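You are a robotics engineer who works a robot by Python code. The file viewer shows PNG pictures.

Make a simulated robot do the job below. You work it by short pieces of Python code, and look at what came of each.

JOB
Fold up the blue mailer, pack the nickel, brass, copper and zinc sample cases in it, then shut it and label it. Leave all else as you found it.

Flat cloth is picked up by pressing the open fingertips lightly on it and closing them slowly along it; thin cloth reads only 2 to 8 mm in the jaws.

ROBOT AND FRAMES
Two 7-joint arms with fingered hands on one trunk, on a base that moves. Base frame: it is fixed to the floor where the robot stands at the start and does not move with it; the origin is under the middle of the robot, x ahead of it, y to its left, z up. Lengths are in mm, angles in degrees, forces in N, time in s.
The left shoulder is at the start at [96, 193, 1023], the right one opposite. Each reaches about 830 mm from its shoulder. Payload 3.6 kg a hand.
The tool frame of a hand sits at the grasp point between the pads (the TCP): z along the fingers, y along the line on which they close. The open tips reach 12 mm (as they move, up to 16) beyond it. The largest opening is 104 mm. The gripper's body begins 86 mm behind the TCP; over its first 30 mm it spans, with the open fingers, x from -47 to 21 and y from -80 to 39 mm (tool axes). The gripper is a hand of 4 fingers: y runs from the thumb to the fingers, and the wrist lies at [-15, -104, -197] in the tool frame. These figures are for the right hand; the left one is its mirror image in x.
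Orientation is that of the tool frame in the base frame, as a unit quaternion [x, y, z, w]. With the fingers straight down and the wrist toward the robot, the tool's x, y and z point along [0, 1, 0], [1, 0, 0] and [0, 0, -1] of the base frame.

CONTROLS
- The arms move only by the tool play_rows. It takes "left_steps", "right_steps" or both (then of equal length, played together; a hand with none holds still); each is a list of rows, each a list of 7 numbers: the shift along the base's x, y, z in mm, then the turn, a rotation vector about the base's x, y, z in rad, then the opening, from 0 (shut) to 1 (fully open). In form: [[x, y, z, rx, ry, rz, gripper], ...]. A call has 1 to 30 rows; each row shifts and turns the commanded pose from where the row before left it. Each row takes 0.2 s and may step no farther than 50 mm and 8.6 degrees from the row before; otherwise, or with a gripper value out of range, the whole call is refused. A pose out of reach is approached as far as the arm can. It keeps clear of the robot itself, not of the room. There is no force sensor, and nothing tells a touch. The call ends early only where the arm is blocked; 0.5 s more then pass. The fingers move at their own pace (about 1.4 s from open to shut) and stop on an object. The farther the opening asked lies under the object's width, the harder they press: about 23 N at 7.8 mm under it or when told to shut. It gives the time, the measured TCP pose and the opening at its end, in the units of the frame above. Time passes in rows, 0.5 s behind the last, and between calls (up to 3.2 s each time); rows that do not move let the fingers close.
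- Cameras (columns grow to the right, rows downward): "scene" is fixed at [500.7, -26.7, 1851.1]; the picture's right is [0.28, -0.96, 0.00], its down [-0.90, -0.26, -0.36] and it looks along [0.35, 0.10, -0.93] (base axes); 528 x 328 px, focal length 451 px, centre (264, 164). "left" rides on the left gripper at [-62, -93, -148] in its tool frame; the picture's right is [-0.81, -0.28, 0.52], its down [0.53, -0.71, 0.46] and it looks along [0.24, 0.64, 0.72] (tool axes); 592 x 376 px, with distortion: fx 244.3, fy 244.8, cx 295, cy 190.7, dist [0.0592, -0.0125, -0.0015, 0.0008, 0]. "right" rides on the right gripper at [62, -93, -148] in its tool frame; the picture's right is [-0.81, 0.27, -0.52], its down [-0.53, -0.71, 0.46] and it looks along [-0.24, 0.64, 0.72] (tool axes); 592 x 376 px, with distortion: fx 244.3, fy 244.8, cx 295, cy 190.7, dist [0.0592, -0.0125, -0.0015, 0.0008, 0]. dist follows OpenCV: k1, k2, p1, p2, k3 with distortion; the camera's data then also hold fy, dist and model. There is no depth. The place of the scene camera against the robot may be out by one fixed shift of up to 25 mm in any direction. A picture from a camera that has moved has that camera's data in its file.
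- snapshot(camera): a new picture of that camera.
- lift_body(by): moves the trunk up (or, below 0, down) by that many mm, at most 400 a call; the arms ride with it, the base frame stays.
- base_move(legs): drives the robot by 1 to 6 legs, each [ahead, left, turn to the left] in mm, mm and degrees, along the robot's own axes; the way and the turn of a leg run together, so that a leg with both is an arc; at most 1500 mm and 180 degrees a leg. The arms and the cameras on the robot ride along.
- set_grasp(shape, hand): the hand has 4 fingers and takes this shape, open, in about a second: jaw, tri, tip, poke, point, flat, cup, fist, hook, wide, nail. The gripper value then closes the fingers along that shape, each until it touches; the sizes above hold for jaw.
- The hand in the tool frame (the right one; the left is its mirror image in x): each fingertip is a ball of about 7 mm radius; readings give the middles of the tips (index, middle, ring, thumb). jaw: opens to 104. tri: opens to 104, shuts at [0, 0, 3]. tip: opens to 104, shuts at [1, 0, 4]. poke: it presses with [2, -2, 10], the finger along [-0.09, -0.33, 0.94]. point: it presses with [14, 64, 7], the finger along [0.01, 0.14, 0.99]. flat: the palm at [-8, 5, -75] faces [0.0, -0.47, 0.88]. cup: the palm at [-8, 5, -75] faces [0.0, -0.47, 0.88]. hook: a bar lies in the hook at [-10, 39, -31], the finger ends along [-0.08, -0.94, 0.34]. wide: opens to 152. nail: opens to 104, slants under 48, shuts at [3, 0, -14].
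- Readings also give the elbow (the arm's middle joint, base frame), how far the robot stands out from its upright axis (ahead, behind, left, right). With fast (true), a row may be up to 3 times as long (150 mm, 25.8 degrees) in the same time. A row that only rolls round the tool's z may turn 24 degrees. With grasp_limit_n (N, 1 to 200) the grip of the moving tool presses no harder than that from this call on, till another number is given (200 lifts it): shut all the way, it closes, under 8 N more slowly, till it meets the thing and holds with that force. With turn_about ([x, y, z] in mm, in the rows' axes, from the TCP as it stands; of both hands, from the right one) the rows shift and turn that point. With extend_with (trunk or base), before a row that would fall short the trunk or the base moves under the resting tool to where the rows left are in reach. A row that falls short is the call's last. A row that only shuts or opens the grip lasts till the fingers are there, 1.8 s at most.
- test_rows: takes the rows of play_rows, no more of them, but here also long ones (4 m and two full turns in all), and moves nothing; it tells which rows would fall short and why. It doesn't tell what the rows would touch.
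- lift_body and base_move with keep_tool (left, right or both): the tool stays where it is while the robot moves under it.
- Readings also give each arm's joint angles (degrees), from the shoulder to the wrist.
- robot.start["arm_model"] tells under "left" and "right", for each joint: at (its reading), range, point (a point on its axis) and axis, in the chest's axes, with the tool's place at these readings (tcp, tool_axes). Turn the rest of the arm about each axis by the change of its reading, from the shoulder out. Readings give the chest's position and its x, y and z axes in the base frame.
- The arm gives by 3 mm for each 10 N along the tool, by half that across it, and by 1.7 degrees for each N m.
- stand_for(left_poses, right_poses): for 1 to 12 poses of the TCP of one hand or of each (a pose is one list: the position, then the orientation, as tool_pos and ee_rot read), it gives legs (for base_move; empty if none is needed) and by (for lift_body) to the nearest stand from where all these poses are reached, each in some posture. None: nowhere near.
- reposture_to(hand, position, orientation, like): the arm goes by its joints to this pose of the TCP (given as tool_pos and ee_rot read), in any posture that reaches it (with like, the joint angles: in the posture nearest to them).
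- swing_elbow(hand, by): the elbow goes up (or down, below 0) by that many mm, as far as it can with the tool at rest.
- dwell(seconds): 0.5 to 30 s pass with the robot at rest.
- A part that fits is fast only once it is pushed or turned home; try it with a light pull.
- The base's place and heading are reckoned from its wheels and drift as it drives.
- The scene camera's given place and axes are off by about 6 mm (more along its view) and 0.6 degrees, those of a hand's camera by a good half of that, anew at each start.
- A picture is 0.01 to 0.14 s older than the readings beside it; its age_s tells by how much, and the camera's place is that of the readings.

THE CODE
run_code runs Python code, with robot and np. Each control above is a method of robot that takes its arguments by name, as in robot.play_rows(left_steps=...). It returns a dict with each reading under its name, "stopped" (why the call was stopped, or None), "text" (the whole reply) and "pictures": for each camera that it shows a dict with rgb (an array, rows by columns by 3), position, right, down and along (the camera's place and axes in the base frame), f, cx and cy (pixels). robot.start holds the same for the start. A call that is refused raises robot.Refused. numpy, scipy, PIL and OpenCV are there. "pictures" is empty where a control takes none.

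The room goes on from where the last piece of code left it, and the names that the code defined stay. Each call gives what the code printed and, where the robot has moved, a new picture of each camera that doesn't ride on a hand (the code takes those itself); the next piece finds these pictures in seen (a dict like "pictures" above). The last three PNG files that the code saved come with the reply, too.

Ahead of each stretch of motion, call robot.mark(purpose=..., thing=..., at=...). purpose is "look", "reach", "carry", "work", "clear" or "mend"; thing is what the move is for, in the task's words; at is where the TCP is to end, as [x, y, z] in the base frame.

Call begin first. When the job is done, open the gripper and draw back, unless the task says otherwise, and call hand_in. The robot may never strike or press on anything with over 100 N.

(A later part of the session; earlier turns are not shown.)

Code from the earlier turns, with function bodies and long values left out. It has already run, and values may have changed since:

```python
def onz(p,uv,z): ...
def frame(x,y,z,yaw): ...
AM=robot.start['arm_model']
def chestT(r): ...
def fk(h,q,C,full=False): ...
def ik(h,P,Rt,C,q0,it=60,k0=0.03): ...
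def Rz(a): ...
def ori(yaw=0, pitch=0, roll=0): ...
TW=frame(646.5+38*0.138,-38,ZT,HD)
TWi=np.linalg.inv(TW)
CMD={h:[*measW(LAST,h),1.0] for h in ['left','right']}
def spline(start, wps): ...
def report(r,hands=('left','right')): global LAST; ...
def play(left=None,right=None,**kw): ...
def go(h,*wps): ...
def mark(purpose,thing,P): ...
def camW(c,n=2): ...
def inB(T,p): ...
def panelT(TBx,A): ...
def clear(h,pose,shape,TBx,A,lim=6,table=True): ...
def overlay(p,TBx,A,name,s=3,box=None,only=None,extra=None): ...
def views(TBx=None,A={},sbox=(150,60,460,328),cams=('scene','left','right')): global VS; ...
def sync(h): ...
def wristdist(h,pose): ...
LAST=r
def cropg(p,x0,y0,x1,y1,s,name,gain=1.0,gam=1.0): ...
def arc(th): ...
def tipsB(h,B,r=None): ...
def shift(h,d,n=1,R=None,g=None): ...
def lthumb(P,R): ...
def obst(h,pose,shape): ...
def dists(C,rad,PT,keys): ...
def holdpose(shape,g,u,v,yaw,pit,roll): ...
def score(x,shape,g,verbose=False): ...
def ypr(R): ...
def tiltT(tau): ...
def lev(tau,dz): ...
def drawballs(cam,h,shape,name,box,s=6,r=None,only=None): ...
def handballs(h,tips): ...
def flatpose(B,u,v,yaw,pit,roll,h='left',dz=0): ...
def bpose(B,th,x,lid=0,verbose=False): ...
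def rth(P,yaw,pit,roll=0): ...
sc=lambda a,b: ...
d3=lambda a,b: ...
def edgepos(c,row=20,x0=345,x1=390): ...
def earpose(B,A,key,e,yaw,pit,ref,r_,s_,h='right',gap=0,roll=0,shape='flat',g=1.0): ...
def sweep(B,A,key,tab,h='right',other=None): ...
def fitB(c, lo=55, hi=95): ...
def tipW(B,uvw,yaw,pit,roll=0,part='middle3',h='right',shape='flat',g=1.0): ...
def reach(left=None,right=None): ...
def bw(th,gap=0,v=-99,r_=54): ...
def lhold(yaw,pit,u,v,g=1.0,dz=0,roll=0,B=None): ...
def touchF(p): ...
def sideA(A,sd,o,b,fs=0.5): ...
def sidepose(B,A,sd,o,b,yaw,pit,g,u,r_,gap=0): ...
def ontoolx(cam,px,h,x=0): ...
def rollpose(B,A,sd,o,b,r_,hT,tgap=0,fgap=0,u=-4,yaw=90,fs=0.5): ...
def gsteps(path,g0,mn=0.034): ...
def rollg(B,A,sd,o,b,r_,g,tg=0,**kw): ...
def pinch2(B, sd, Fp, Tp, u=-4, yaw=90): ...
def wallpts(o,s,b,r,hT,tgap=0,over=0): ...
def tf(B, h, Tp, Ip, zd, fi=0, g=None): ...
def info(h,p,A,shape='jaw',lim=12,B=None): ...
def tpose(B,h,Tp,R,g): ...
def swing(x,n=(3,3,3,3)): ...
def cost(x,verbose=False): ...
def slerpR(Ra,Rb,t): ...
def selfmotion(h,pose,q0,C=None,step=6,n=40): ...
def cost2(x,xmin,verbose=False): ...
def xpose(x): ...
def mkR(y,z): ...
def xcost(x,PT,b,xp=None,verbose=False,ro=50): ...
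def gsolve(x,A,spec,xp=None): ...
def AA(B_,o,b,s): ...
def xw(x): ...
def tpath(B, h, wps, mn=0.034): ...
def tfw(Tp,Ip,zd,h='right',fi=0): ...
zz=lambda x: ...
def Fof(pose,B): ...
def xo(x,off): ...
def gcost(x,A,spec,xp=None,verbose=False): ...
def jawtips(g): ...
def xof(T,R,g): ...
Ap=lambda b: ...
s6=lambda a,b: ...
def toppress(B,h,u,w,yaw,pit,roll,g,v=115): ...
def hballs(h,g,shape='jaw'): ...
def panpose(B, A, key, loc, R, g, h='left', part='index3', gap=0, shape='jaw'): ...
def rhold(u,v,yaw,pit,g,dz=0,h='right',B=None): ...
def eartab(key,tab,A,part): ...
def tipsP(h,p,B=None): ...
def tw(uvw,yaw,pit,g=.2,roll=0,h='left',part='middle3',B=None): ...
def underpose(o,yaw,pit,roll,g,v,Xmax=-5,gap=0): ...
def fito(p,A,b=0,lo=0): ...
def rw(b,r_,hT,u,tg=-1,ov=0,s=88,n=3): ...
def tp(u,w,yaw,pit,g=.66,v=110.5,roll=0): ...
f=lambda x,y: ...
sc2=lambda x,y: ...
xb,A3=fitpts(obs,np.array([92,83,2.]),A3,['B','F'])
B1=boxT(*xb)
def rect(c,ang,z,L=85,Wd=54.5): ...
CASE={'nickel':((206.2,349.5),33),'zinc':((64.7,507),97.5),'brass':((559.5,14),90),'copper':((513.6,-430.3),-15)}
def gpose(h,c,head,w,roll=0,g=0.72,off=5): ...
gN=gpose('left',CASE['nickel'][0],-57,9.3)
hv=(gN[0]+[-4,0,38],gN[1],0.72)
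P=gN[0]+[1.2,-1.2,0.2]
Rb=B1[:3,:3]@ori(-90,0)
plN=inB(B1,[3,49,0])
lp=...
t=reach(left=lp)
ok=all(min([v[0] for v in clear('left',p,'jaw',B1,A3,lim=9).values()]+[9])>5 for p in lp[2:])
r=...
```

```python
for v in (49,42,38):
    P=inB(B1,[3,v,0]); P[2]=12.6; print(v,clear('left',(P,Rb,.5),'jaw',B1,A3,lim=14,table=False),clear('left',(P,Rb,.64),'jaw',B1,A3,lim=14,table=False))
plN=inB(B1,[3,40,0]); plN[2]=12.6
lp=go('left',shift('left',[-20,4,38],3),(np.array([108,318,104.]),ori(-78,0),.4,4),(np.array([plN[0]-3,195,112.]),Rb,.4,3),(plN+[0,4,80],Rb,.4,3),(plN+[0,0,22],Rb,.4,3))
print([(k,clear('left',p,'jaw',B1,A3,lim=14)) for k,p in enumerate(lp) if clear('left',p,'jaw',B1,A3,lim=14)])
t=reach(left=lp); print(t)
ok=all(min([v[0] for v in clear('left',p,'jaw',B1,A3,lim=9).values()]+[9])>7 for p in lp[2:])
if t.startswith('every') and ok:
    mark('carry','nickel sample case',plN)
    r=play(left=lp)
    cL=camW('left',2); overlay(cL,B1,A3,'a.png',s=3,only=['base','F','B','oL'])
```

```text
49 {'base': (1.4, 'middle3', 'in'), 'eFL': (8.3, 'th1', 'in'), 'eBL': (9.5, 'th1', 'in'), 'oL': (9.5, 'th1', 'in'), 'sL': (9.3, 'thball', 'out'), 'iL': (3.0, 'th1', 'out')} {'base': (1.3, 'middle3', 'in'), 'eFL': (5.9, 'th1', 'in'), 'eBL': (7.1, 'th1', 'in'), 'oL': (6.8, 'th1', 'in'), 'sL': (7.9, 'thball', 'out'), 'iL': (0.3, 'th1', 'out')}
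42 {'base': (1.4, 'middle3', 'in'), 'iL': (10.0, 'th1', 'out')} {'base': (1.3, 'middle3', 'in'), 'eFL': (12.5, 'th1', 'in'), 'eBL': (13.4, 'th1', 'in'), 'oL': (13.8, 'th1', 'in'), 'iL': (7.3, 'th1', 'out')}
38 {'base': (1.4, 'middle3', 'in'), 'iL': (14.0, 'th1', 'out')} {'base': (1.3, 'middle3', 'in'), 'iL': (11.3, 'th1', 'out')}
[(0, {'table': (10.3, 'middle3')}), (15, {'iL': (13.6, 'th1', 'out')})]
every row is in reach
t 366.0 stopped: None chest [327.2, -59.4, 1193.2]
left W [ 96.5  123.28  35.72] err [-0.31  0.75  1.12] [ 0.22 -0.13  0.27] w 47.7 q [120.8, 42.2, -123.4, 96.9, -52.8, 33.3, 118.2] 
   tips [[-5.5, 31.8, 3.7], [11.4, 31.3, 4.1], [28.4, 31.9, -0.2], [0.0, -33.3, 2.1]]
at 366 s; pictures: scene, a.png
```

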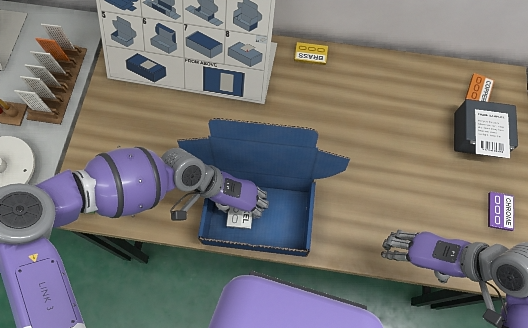

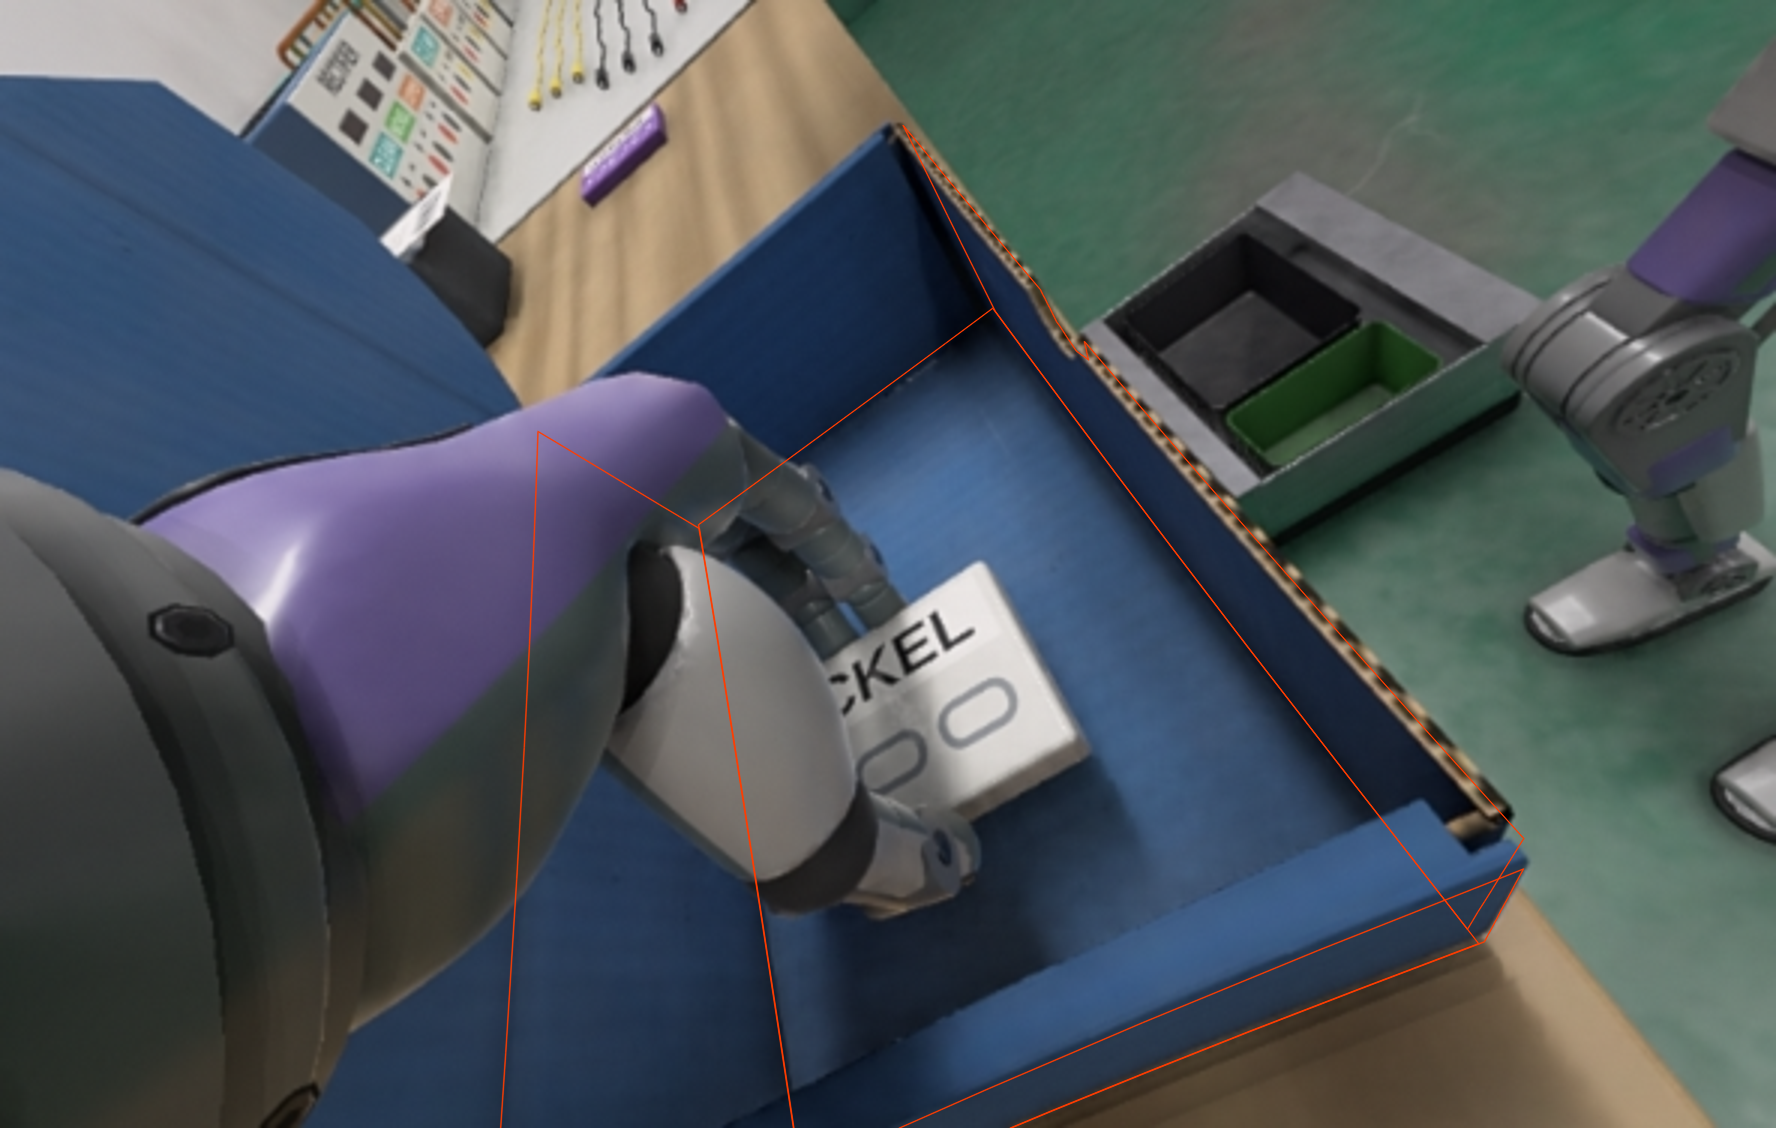

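```python
for v in (-50,-55):
    P=inB(B1,[3,v,0]); P[2]=12.6; print(v,clear('left',(P,Rb,.5),'jaw',B1,A3,lim=14,table=False),clear('left',(P,Rb,.62),'jaw',B1,A3,lim=14,table=False))
P=inB(B1,[3,36,0]); P[2]=12.6
for g in (.82,.92):
  for roll in (22,-22): print(g,roll,clear('right',(P,B1[:3,:3]@ori(90,0,roll),g),'jaw',B1,A3,lim=20,table=False),(ori(90,0,roll)@[-15,-104,-197]).round(0))
print(LAST['robot x, y, heading'], inB(TWi,[277.7,-64.1,0]), np.degrees(np.arctan2(TW[1,0],TW[0,0])))
C=TWi@chestT(LAST); print([inB(C,AM[h]['point'][1]).round(0) for h in('left','right')])
```

```text
-50 {'base': (1.4, 'middle3', 'in'), 'eFR': (11.0, 'index1', 'in'), 'eBR': (0.8, 'middle1', 'in'), 'oR': (3.3, 'middle1', 'in'), 'sR': (9.1, 'middle1', 'in'), 'iR': (-3.2, 'middle1', 'out')} {'base': (1.3, 'middle3', 'in'), 'eFR': (9.8, 'index1', 'in'), 'eBR': (-1.7, 'middle1', 'in'), 'oR': (0.8, 'middle1', 'in'), 'sR': (7.2, 'middle1', 'in'), 'iR': (-5.7, 'middle1', 'out')}
-55 {'base': (1.4, 'middle3', 'in'), 'eFR': (6.0, 'index1', 'in'), 'eBR': (-4.2, 'middle1', 'in'), 'oR': (-1.7, 'middle1', 'in'), 'sR': (4.5, 'middle1', 'in'), 'iR': (-8.2, 'middle1', 'out')} {'base': (1.3, 'middle3', 'in'), 'eFR': (4.8, 'index1', 'in'), 'eBR': (-6.7, 'middle1', 'in'), 'oR': (-4.2, 'middle1', 'in'), 'sR': (2.5, 'middle1', 'in'), 'iR': (-10.0, 'middle1', 'out')}
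0.82 22 {'base': (-4.6, 'ring3', 'in'), 'B': (3.4, 'palm', 'in'), 'lid': (-52.0, 'wrist', 'out'), 'tuck': (-15.4, 'wrist', 'out'), 'eBL': (9.1, 'middle1', 'in'), 'oL': (11.6, 'middle1', 'in'), 'sL': (19.2, 'middle1', 'in'), 'iL': (5.2, 'middle1', 'out'), 'dR': (-11.5, 'wrist', 'out')} [  88. -104.  177.]
0.82 -22 {'base': (-0.2, 'index3', 'in'), 'eFL': (9.6, 'middle1', 'in'), 'eBL': (11.5, 'middle2', 'in'), 'oL': (11.6, 'middle1', 'in'), 'sL': (13.3, 'ring1', 'in'), 'iL': (5.2, 'middle1', 'out')} [ -60. -104.  188.]
0.92 22 {'base': (-4.6, 'ring3', 'in'), 'B': (3.4, 'palm', 'in'), 'lid': (-52.0, 'wrist', 'out'), 'tuck': (-15.4, 'wrist', 'out'), 'eFL': (18.0, 'index3', 'in'), 'eBL': (8.4, 'middle1', 'in'), 'oL': (10.9, 'middle1', 'in'), 'sL': (18.5, 'middle1', 'in'), 'iL': (4.5, 'middle1', 'out'), 'dR': (-11.5, 'wrist', 'out')} [  88. -104.  177.]
0.92 -22 {'base': (-0.1, 'index3', 'in'), 'eFL': (8.9, 'middle1', 'in'), 'eBL': (8.8, 'middle2', 'in'), 'oL': (10.9, 'middle1', 'in'), 'sL': (12.6, 'ring1', 'in'), 'iL': (4.5, 'middle1', 'out')} [ -60. -104.  188.]
[277.7, -64.1, 7.9] [-374.1    25.23 -802.78] 7.85
[array([-308.,  216.,  381.]), array([-305., -169.,  381.])]
at 366 s; pictures: none, as the robot has not moved
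```

```python
plN=inB(B1,[3,42.5,0]); plN[2]=11.8
lp=go('left',(plN,Rb,.4,4))+[(plN,Rb,.6)]
out=spline(list(lp[-1]),[(plN+[0,-2,45],Rb,.6,3),(plN+[-4,10,92],Rb,.6,2),(np.array([55,250,120.]),ori(-72,0),.66,4),(np.array([20,370,110.]),ori(-50,0),.72,4)])
out=gsteps(out,.6)
print([(k,clear('left',p,'jaw',B1,A3,lim=8)) for k,p in enumerate(lp+out) if clear('left',p,'jaw',B1,A3,lim=8)])
t=reach(left=lp+out); print(t)
if t.startswith('every'):
    r=play(left=lp)
    mark('clear','nickel sample case',out[-1][0])
    r=play(left=out); views(B1,A3,sbox=(120,60,430,328),cams=('scene','left'))
```

```text
[(2, {'base': (4.9, 'middle3', 'in')}), (3, {'base': (0.6, 'middle3', 'in'), 'table': (3.9, 'middle3')}), (4, {'base': (0.5, 'middle3', 'in'), 'iL': (6.9, 'th1', 'out'), 'table': (3.8, 'middle3')}), (5, {'iL': (7.8, 'th1', 'out')})]
every row is in reach
t 367.9 stopped: None chest [327.2, -59.5, 1193.2]
left W [ 97.14 125.71  12.52] err [0.41 0.69 0.72] [ 0.23 -0.01  0.27] w 64.2 q [117.3, 41.7, -122.9, 94.6, -52.8, 32.3, 115.7] 
   tips [[-6.1, 39.4, 4.1], [11.0, 37.8, 3.6], [27.7, 38.9, 0.3], [-0.3, -39.4, 2.6]]
t 371.0 stopped: None chest [325.2, -59.3, 1192.5]
left W [ 19.36 372.14 110.42] err [-0.64  2.14  0.42] [ 0.03 -0.11 -0.2 ] w 73.8 q [134.1, 95.4, -120.4, 114.2, -72.8, 48.2, 138.2] 
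   tips [[-5.7, 43.2, 4.0], [11.1, 43.2, 4.0], [28.0, 42.6, 0.3], [0.7, -43.2, 4.0]]
at 371 s; pictures: scene, a.png, b.png
```

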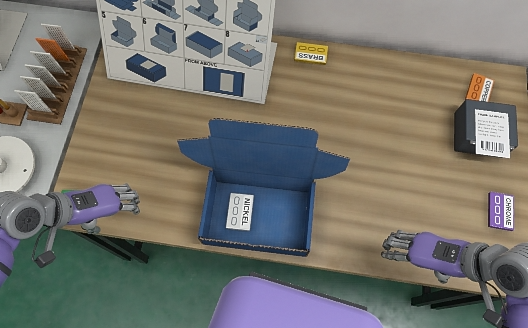

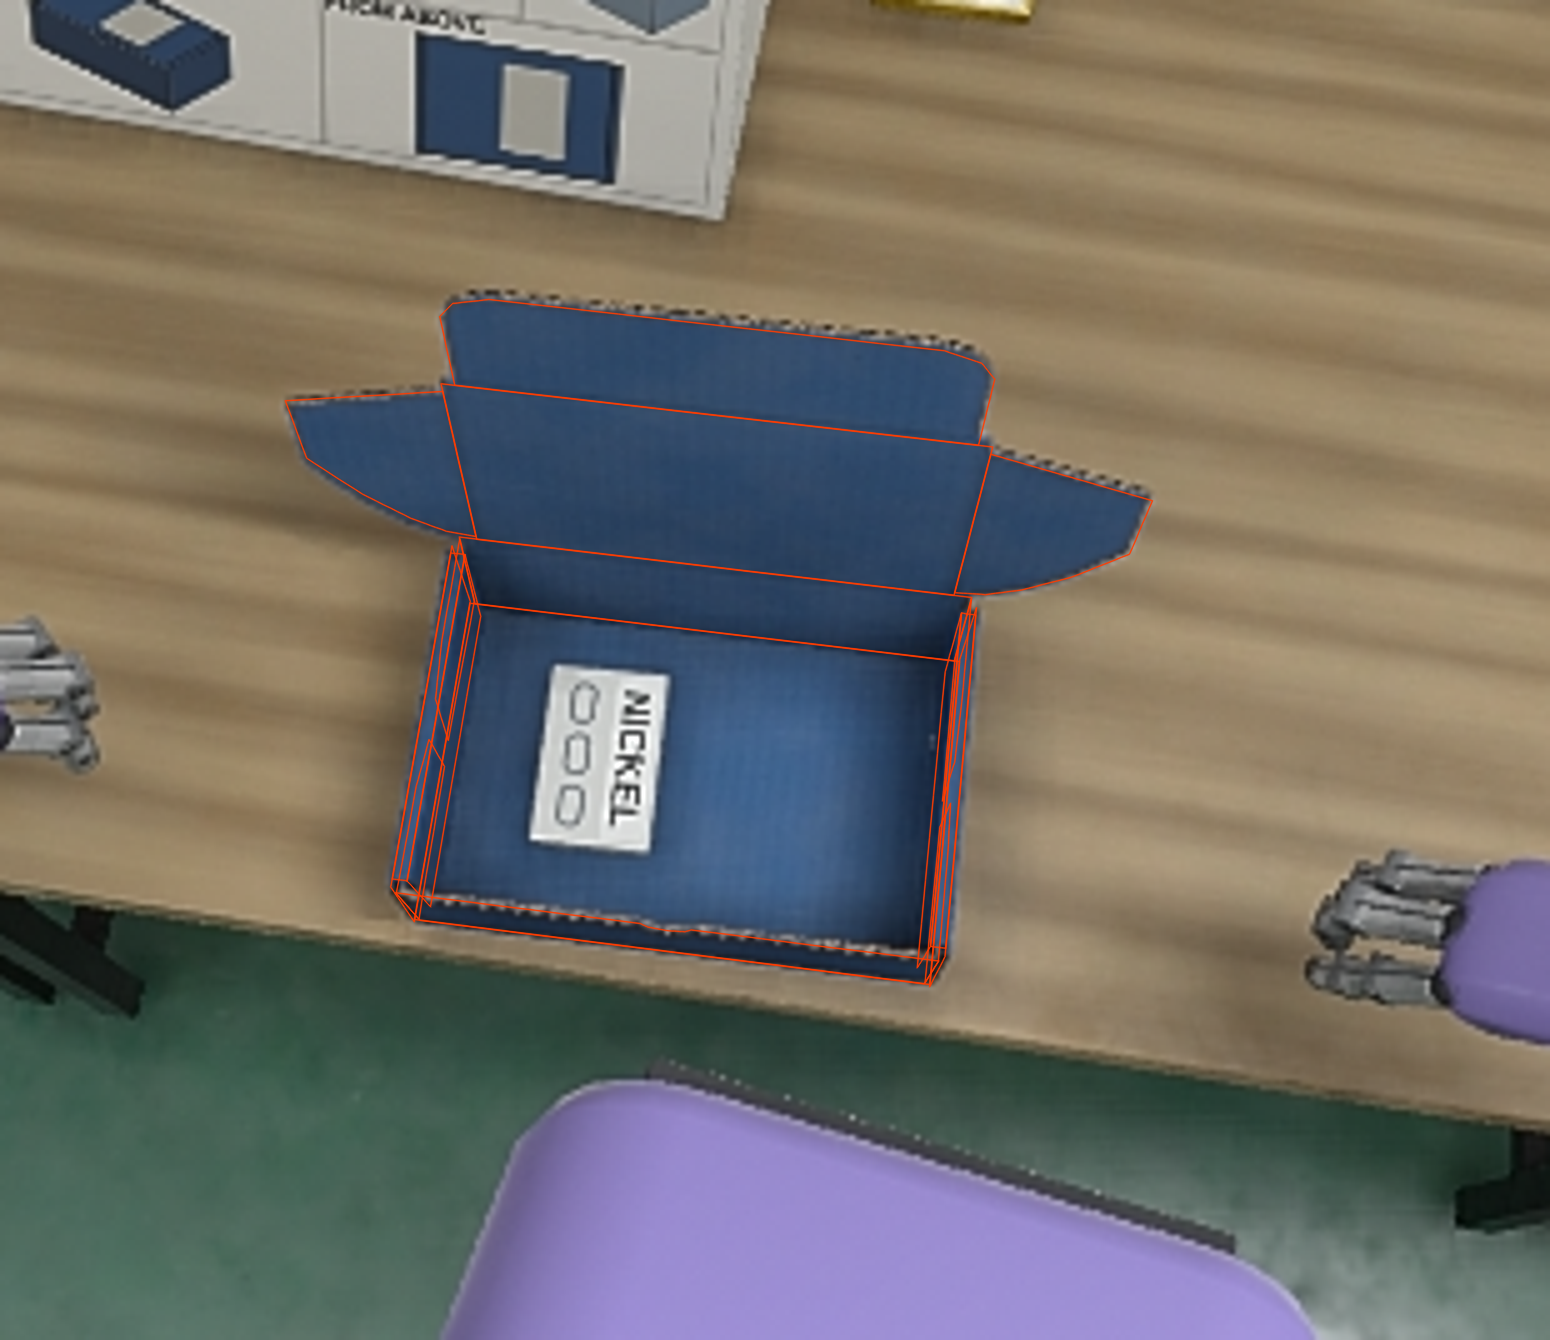

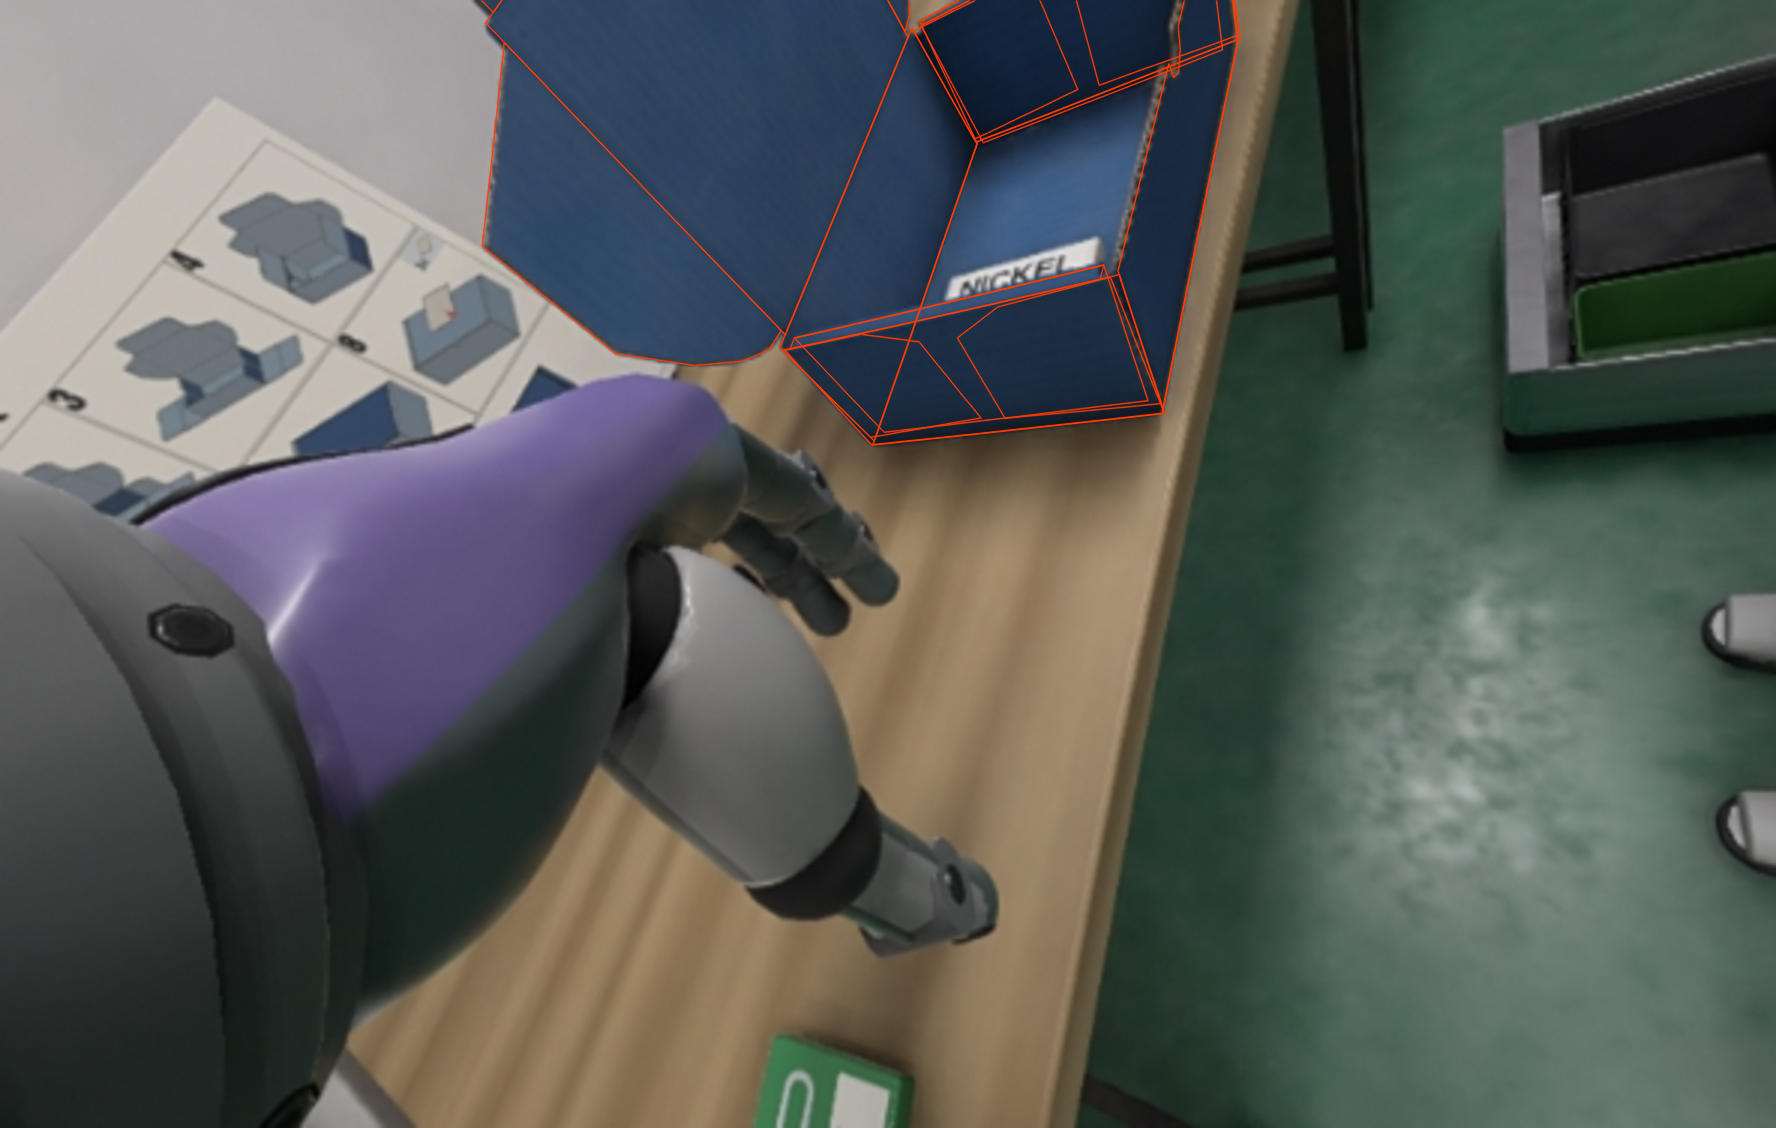

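```python
cS=camW('scene',10); S_before=cS
print(onz(cS,[sc2(555,665),sc2(670,676),sc2(650,853),sc2(530,840)],15).round(1), [inB(np.linalg.inv(B1),p).round(1).tolist() for p in onz(cS,[sc2(555,665),sc2(670,676),sc2(650,853),sc2(530,840)],15)])
def standT(x,y,a): return frame(x,y,0,a)
T1=standT(-374.1,25.2,0.05); C1=TWi@chestT(LAST)
def armclear(h,q,C,B,A,keys=('lid','tuck','dR','dL')):
    p,R,pts,ax=fk(h,q,C,True); sh,el,wr=pts[1],pts[3],pts[5]
    Cs=np.r_[np.linspace(sh,el,8),np.linspace(el,wr,10)]; rad=np.r_[np.full(8,55.),[62,58,58,62,65,65,60,50,48,48]]
    D=dists(Cs,rad,panelT(B,A),keys); return round(min(D[k].min() for k in D)),el.round(0)
gB=lambda roll:(np.array([559.5-3,14,10.]),ori(90,0,-roll),1.0)
gC=lambda roll:(np.array([513.6,-430.3,10.]),ori(75,0,-roll),.72)
q0=np.array(LAST['right_joint angles'])
for st in ((-165,-70,20),(-150,-75,15),(-175,-80,25)):
    T2=standT(*st); C2=T2@np.linalg.inv(T1)@C1; sh=inB(C2,AM['right']['point'][1]); print('stand',st,sh.round(0))
    for nm,p in (('brass22',gB(22)),('brass30',gB(30)),('cop10',gC(10)),('cop20',gC(20)),('box22',(inB(B1,[5,-42,14]),B1[:3,:3]@ori(90,0,-22),.8)),('box22hi',(inB(B1,[-5,-42,115]),B1[:3,:3]@ori(90,0,-22),.8)),('via',(np.array([130,-170,110.]),ori(90,0,-22),.8))):
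        q,e,m=ik('right',p[0],p[1],C2,q0); w=p[0]+p[1]@[-15,-104,-197.]
        print('  ',nm,'wd',round(np.linalg.norm(w-sh)),np.round(e,1),round(m),q.round(0),armclear('right',q,C2,B1,A3),obst('right',p,'jaw'))
```

```text
[[139.5 155.1  15. ]
 [142.5 100.6  15. ]
 [ 57.7  95.8  15. ]
 [ 55.2 151.2  15. ]] [[46.7, 71.2, 16.3], [48.0, 16.6, 16.3], [-36.9, 14.5, 16.3], [-37.7, 69.9, 16.3]]
stand (-165, -70, 20) [ -36. -230.  381.]
   brass22 wd 580 [0. 0.] 41 [  85.   21.  -48.   43. -104.   51.  105.] (88, array([ 243., -225.,  239.])) {}
   brass30 wd 560 [0. 0.] 48 [  79.   25.  -47.   55. -112.   45.  110.] (97, array([ 231., -250.,  218.])) {}
   cop10 wd 610 [11.4  1. ] 17 [ 79.  51. -18.  19. -96.  80.  71.] (222, array([ 212., -392.,  279.])) {}
   cop20 wd 581 [0. 0.] 40 [ 58.  57. -14.  42. -85.  68.  76.] (240, array([ 162., -433.,  248.])) {'disp': (14, 'thball')}
   box22 wd 257 [56.7 14.5] 0 [  14.   16.  -44.  143. -164.   80.  149.] (97, array([ -53., -310.,   78.])) {}
   box22hi wd 195 [54.4 12. ] 0 [  44.   19.  -58.  144. -164.  106.  172.] (62, array([  87., -266.,   95.])) {}
   via wd 141 [148.6  24.5] 0 [ -27.   26.   34.  144. -117.   75.  125.] (225, array([-178., -443.,  200.])) {}
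stand (-150, -75, 15) [ -35. -245.  381.]
   brass22 wd 583 [0. 0.] 38 [  87.   15.  -52.   41. -104.   50.  105.] (92, array([ 245., -228.,  243.])) {}
   brass30 wd 564 [0. 0.] 42 [  82.   19.  -52.   53. -112.   44.  111.] (101, array([ 234., -254.,  221.])) {}
   cop10 wd 602 [0. 0.] 16 [ 84.  47. -29.  18. -91.  78.  72.] (232, array([ 217., -402.,  280.])) {}
   cop20 wd 572 [0. 0.] 46 [ 61.  54. -18.  48. -88.  67.  80.] (252, array([ 156., -449.,  240.])) {'disp': (14, 'thball')}
   box22 wd 267 [58.7 15. ] 0 [  25.   20.  -57.  140. -164.   81.  158.] (97, array([  -7., -324.,   79.])) {}
   box22hi wd 208 [40.4 10.2] 0 [  47.   14.  -65.  144. -164.  106.  172.] (65, array([  91., -262.,   94.])) {}
   via wd 137 [162.3  26.5] 0 [ -24.   32.   25.  144. -123.   76.  130.] (223, array([-167., -462.,  196.])) {}
stand (-175, -80, 25) [ -32. -228.  381.]
   brass22 wd 576 [0. 0.] 43 [  82.   26.  -45.   45. -105.   51.  106.] (92, array([ 245., -229.,  235.])) {}
   brass30 wd 556 [0. 0.] 51 [  77.   29.  -44.   57. -113.   45.  111.] (100, array([ 233., -253.,  216.])) {}
   cop10 wd 608 [15.4  2.3] 0 [ 89.  53. -20.   2. -99.  80.  61.] (214, array([ 240., -366.,  313.])) {}
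   cop20 wd 579 [0. 0.] 42 [ 50.  61.  -7.  44. -82.  66.  76.] (241, array([ 162., -437.,  251.])) {'disp': (14, 'thball')}
   box22 wd 254 [59.  15.1] 0 [  12.   15.  -39.  143. -164.   80.  148.] (97, array([ -57., -309.,   79.])) {}
   box22hi wd 193 [57.9 12.9] 0 [  42.   20.  -54.  144. -164.  106.  172.] (60, array([  89., -265.,   94.])) {}
   via wd 139 [152.1  25.1] 0 [ -30.   20.   38.  144. -117.   75.  123.] (229, array([-185., -436.,  203.])) {}
at 371 s; pictures: none, as the robot has not moved
```

```python
def basepose(r=None):
    r=r or LAST; x,y,h=r['robot x, y, heading']; p=inB(TWi,[x,y,0]); return np.array([p[0],p[1],h-np.degrees(np.arctan2(TW[1,0],TW[0,0]))])
def legto(x,y,a):
    b=basepose(); th=a-b[2]; D=(Rz(-b[2]-th/2)@[x-b[0],y-b[1],0])[:2]/np.sinc(np.radians(th)/2/np.pi); return [float(D[0]),float(D[1]),float(th)]
def bmove(x,y,a,**kw):
    leg=legto(x,y,a); print('leg',np.round(leg,1)); r=robot.base_move(legs=[leg],**kw)
    global LAST; LAST=r
    for h in ('left','right'): sync(h)
    report(r); print('base',basepose().round(1),r['stands out']); return r
mark('reach','brass sample case',np.array([556,14,10.]))
r=bmove(-160,-72,20)
VS={c:camW(c,3) for c in ('scene','left','right')}
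ex=[rect(*CASE[k],12) for k in ('brass','zinc','copper')]
overlay(VS['left'],B1,A3,'b.png',s=3,extra=ex); overlay(VS['right'],B1,A3,'c.png',s=3,extra=ex)
```

```text
leg [ 194.9 -133.7   20. ]
t 377.0 stopped: stopped in leg 1: the robot was blocked (the scanner: something stands in the base's way); the commanded pose is now the measured one chest [470.4, -100.5, 1193.6]
left W [ 62.   384.84 109.92] err [0. 0. 0.] [0. 0. 0.] w 73.8 q [134.0, 95.3, -120.1, 114.5, -73.6, 48.4, 139.4] 
   tips [[-5.7, 43.2, 4.0], [11.1, 43.2, 4.0], [28.0, 42.6, 0.3], [0.7, -43.2, 4.0]]
right W [ 207.47 -211.82  127.72] err [0. 0. 0.] [0. 0. 0.] w 98.9 q [32.0, 63.3, 1.0, 118.8, -85.3, 80.7, 136.8] 
   tips [[6.2, 57.8, 3.0], [-11.4, 59.6, 4.3], [-28.4, 59.3, 1.3], [-0.3, -58.7, 2.5]]
base [-237.1  -46.2   14.2] [468.0, 260.0, 568.0, 548.0]
at 377 s; pictures: scene, b.png, c.png
```

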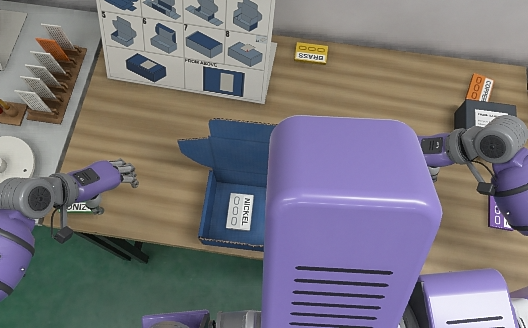

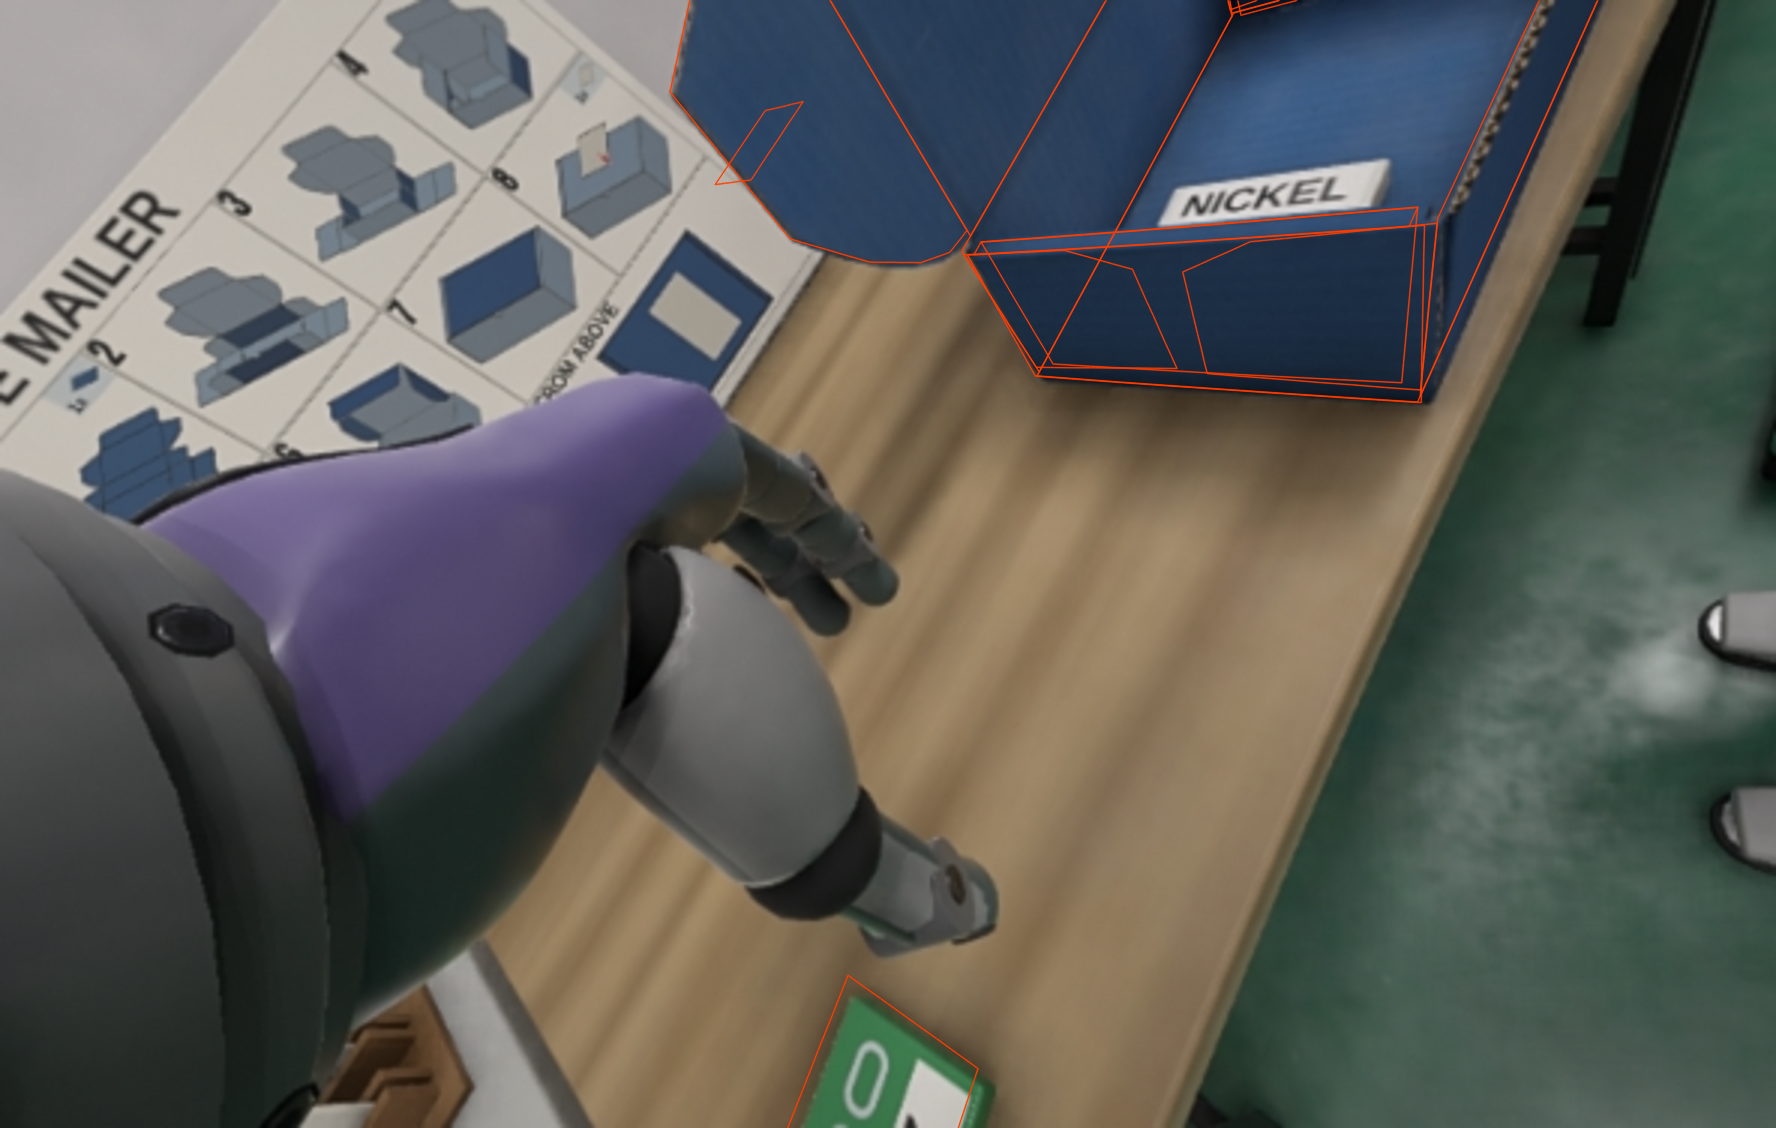

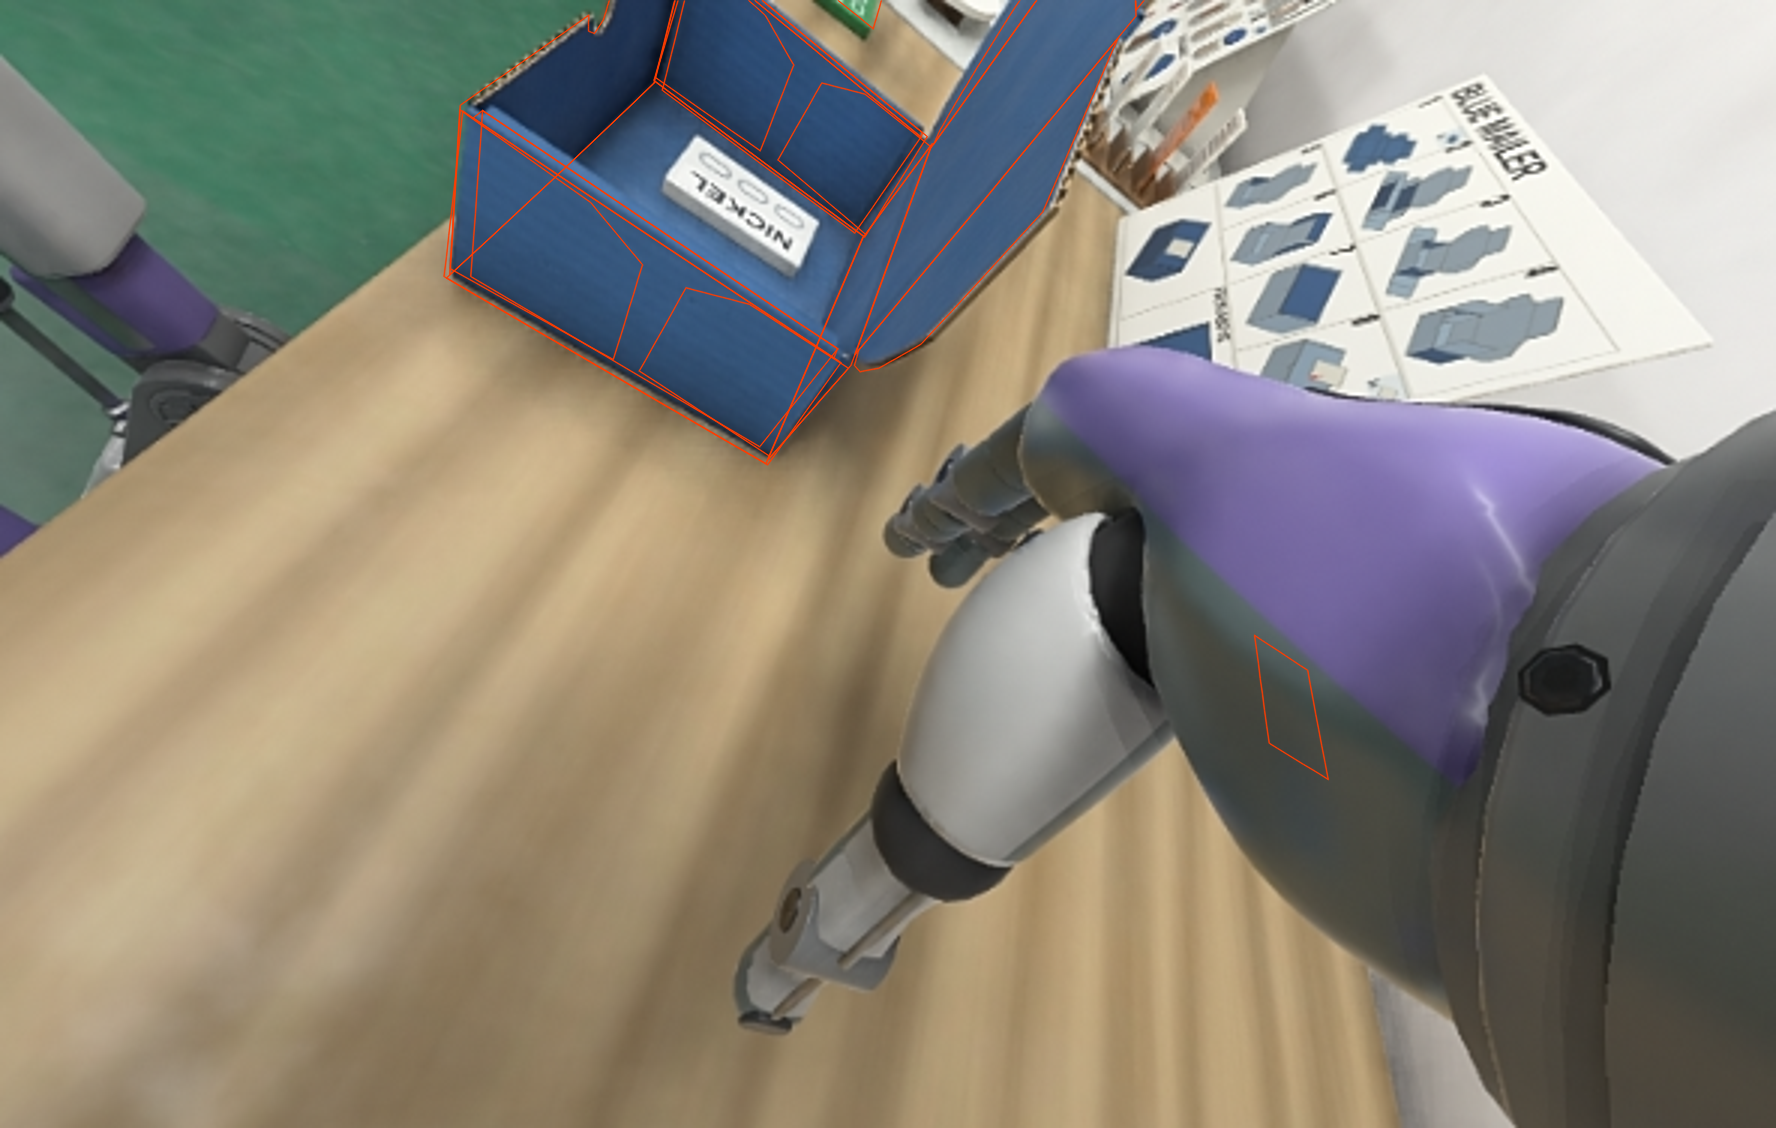

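```python
r=bmove(-148,-28,17)
VS={c:camW(c,3) for c in ('scene','left','right')}
overlay(VS['left'],B1,A3,'b.png',s=2,extra=ex); overlay(VS['right'],B1,A3,'c.png',s=2,extra=ex)
```

```text
leg [90.7 -6.4  2.8]
t 378.5 stopped: None chest [553.7, -66.6, 1193.1]
left W [129.95 417.87 108.92] err [0. 0. 0.] [0. 0. 0.] w 73.8 q [134.0, 95.3, -120.1, 114.5, -73.6, 48.4, 139.4] 
   tips [[-5.7, 43.2, 4.0], [11.1, 43.2, 4.0], [28.0, 42.6, 0.3], [0.7, -43.2, 4.0]]
right W [ 304.24 -169.64  128.52] err [0. 0. 0.] [0. 0. 0.] w 98.9 q [32.0, 63.3, 1.1, 118.8, -85.3, 80.7, 136.8] 
   tips [[6.2, 57.8, 3.0], [-11.4, 59.6, 4.3], [-28.4, 59.3, 1.3], [-0.3, -58.7, 2.5]]
base [-145.6  -32.1   17.5] [469.0, 260.0, 568.0, 548.0]
at 378 s; pictures: scene, b.png, c.png
```

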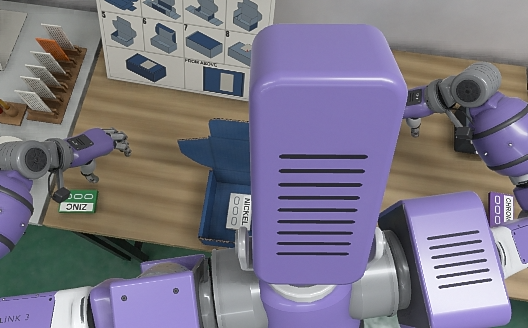

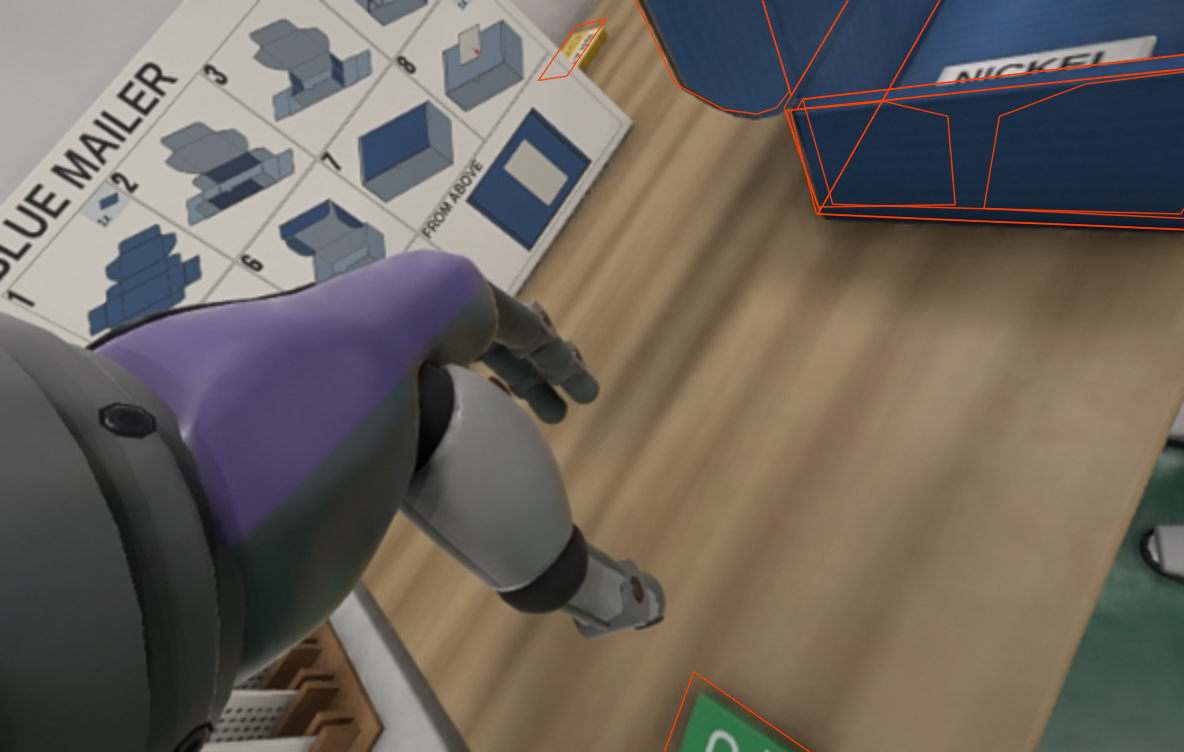

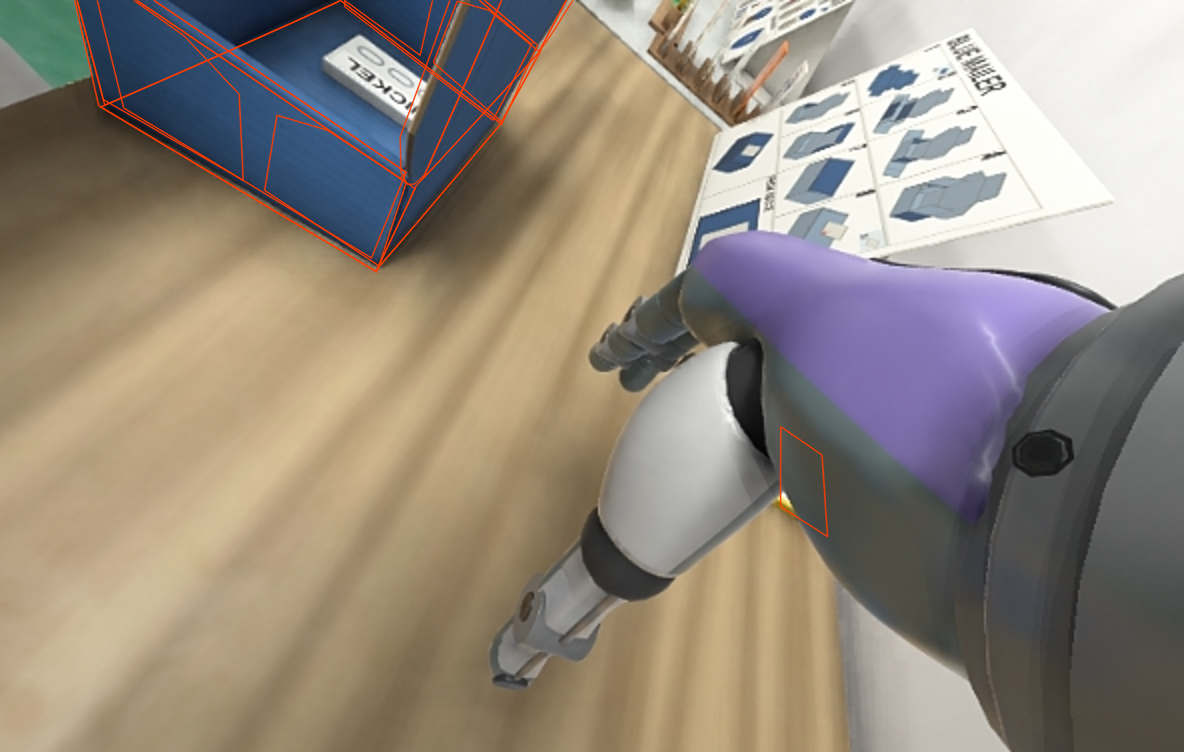

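```python
print('elbow',inB(TWi,LAST['right_elbow']).round(0))
Rg=ori(90,0,-20); gBr=(np.array([556.5,14,10.]),Rg,1.0)
hv=(gBr[0]+[-12,-2,36],Rg,1.0)
rp=go('right',(np.array([450,-70,105.]),ori(90,0,-14),1.0,5),(*hv,5))
C=TWi@chestT(LAST); q=np.array(LAST['right_joint angles'])
for p in rp+[gBr]:
    q,e,m=ik('right',p[0],p[1],C,q); print(wristdist('right',p),armclear('right',q,C,B1,A3),clear('right',p,'jaw',B1,A3,lim=30),obst('right',p,'jaw'),end=' | ')
t=reach(right=rp+[gBr]); print('\n',t)
if t.startswith('every'):
    mark('reach','brass sample case',gBr[0])
    r=play(right=rp); print('elbow',inB(TWi,LAST['right_elbow']).round(0))
    cR=camW('right',3); overlay(cR,None,{},'a.png',s=4,box=(130,100,450,376),extra=ex)
```

```text
elbow [  95. -446.  248.]
367 (207, array([ 117., -457.,  291.])) {} {} | 384 (202, array([ 141., -441.,  289.])) {} {} | 406 (190, array([ 167., -420.,  283.])) {} {} | 430 (180, array([ 190., -396.,  279.])) {} {} | 451 (172, array([ 208., -374.,  279.])) {} {} | 472 (166, array([ 223., -352.,  279.])) {} {} | 495 (157, array([ 237., -327.,  277.])) {} {} | 518 (149, array([ 248., -301.,  276.])) {} {} | 536 (140, array([ 256., -278.,  275.])) {} {} | 547 (133, array([ 260., -262.,  276.])) {} {} | 570 (110, array([ 261., -235.,  263.])) {'table': (0.7, 'index3')} {} | 
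 every row is in reach
t 381.0 stopped: None chest [553.7, -67.9, 1194.1]
right W [542.31  10.03  44.02] err [-2.19 -1.97 -1.98] [-0.11 -0.31 -0.06] w 98.9 q [76.2, 24.0, -33.0, 62.1, -116.2, 64.7, 111.6] 
   tips [[6.2, 57.8, 3.0], [-11.4, 59.6, 4.3], [-28.4, 59.3, 1.3], [-0.3, -58.7, 2.5]]
elbow [ 232. -230.  211.]
at 381 s; pictures: scene, a.png
```

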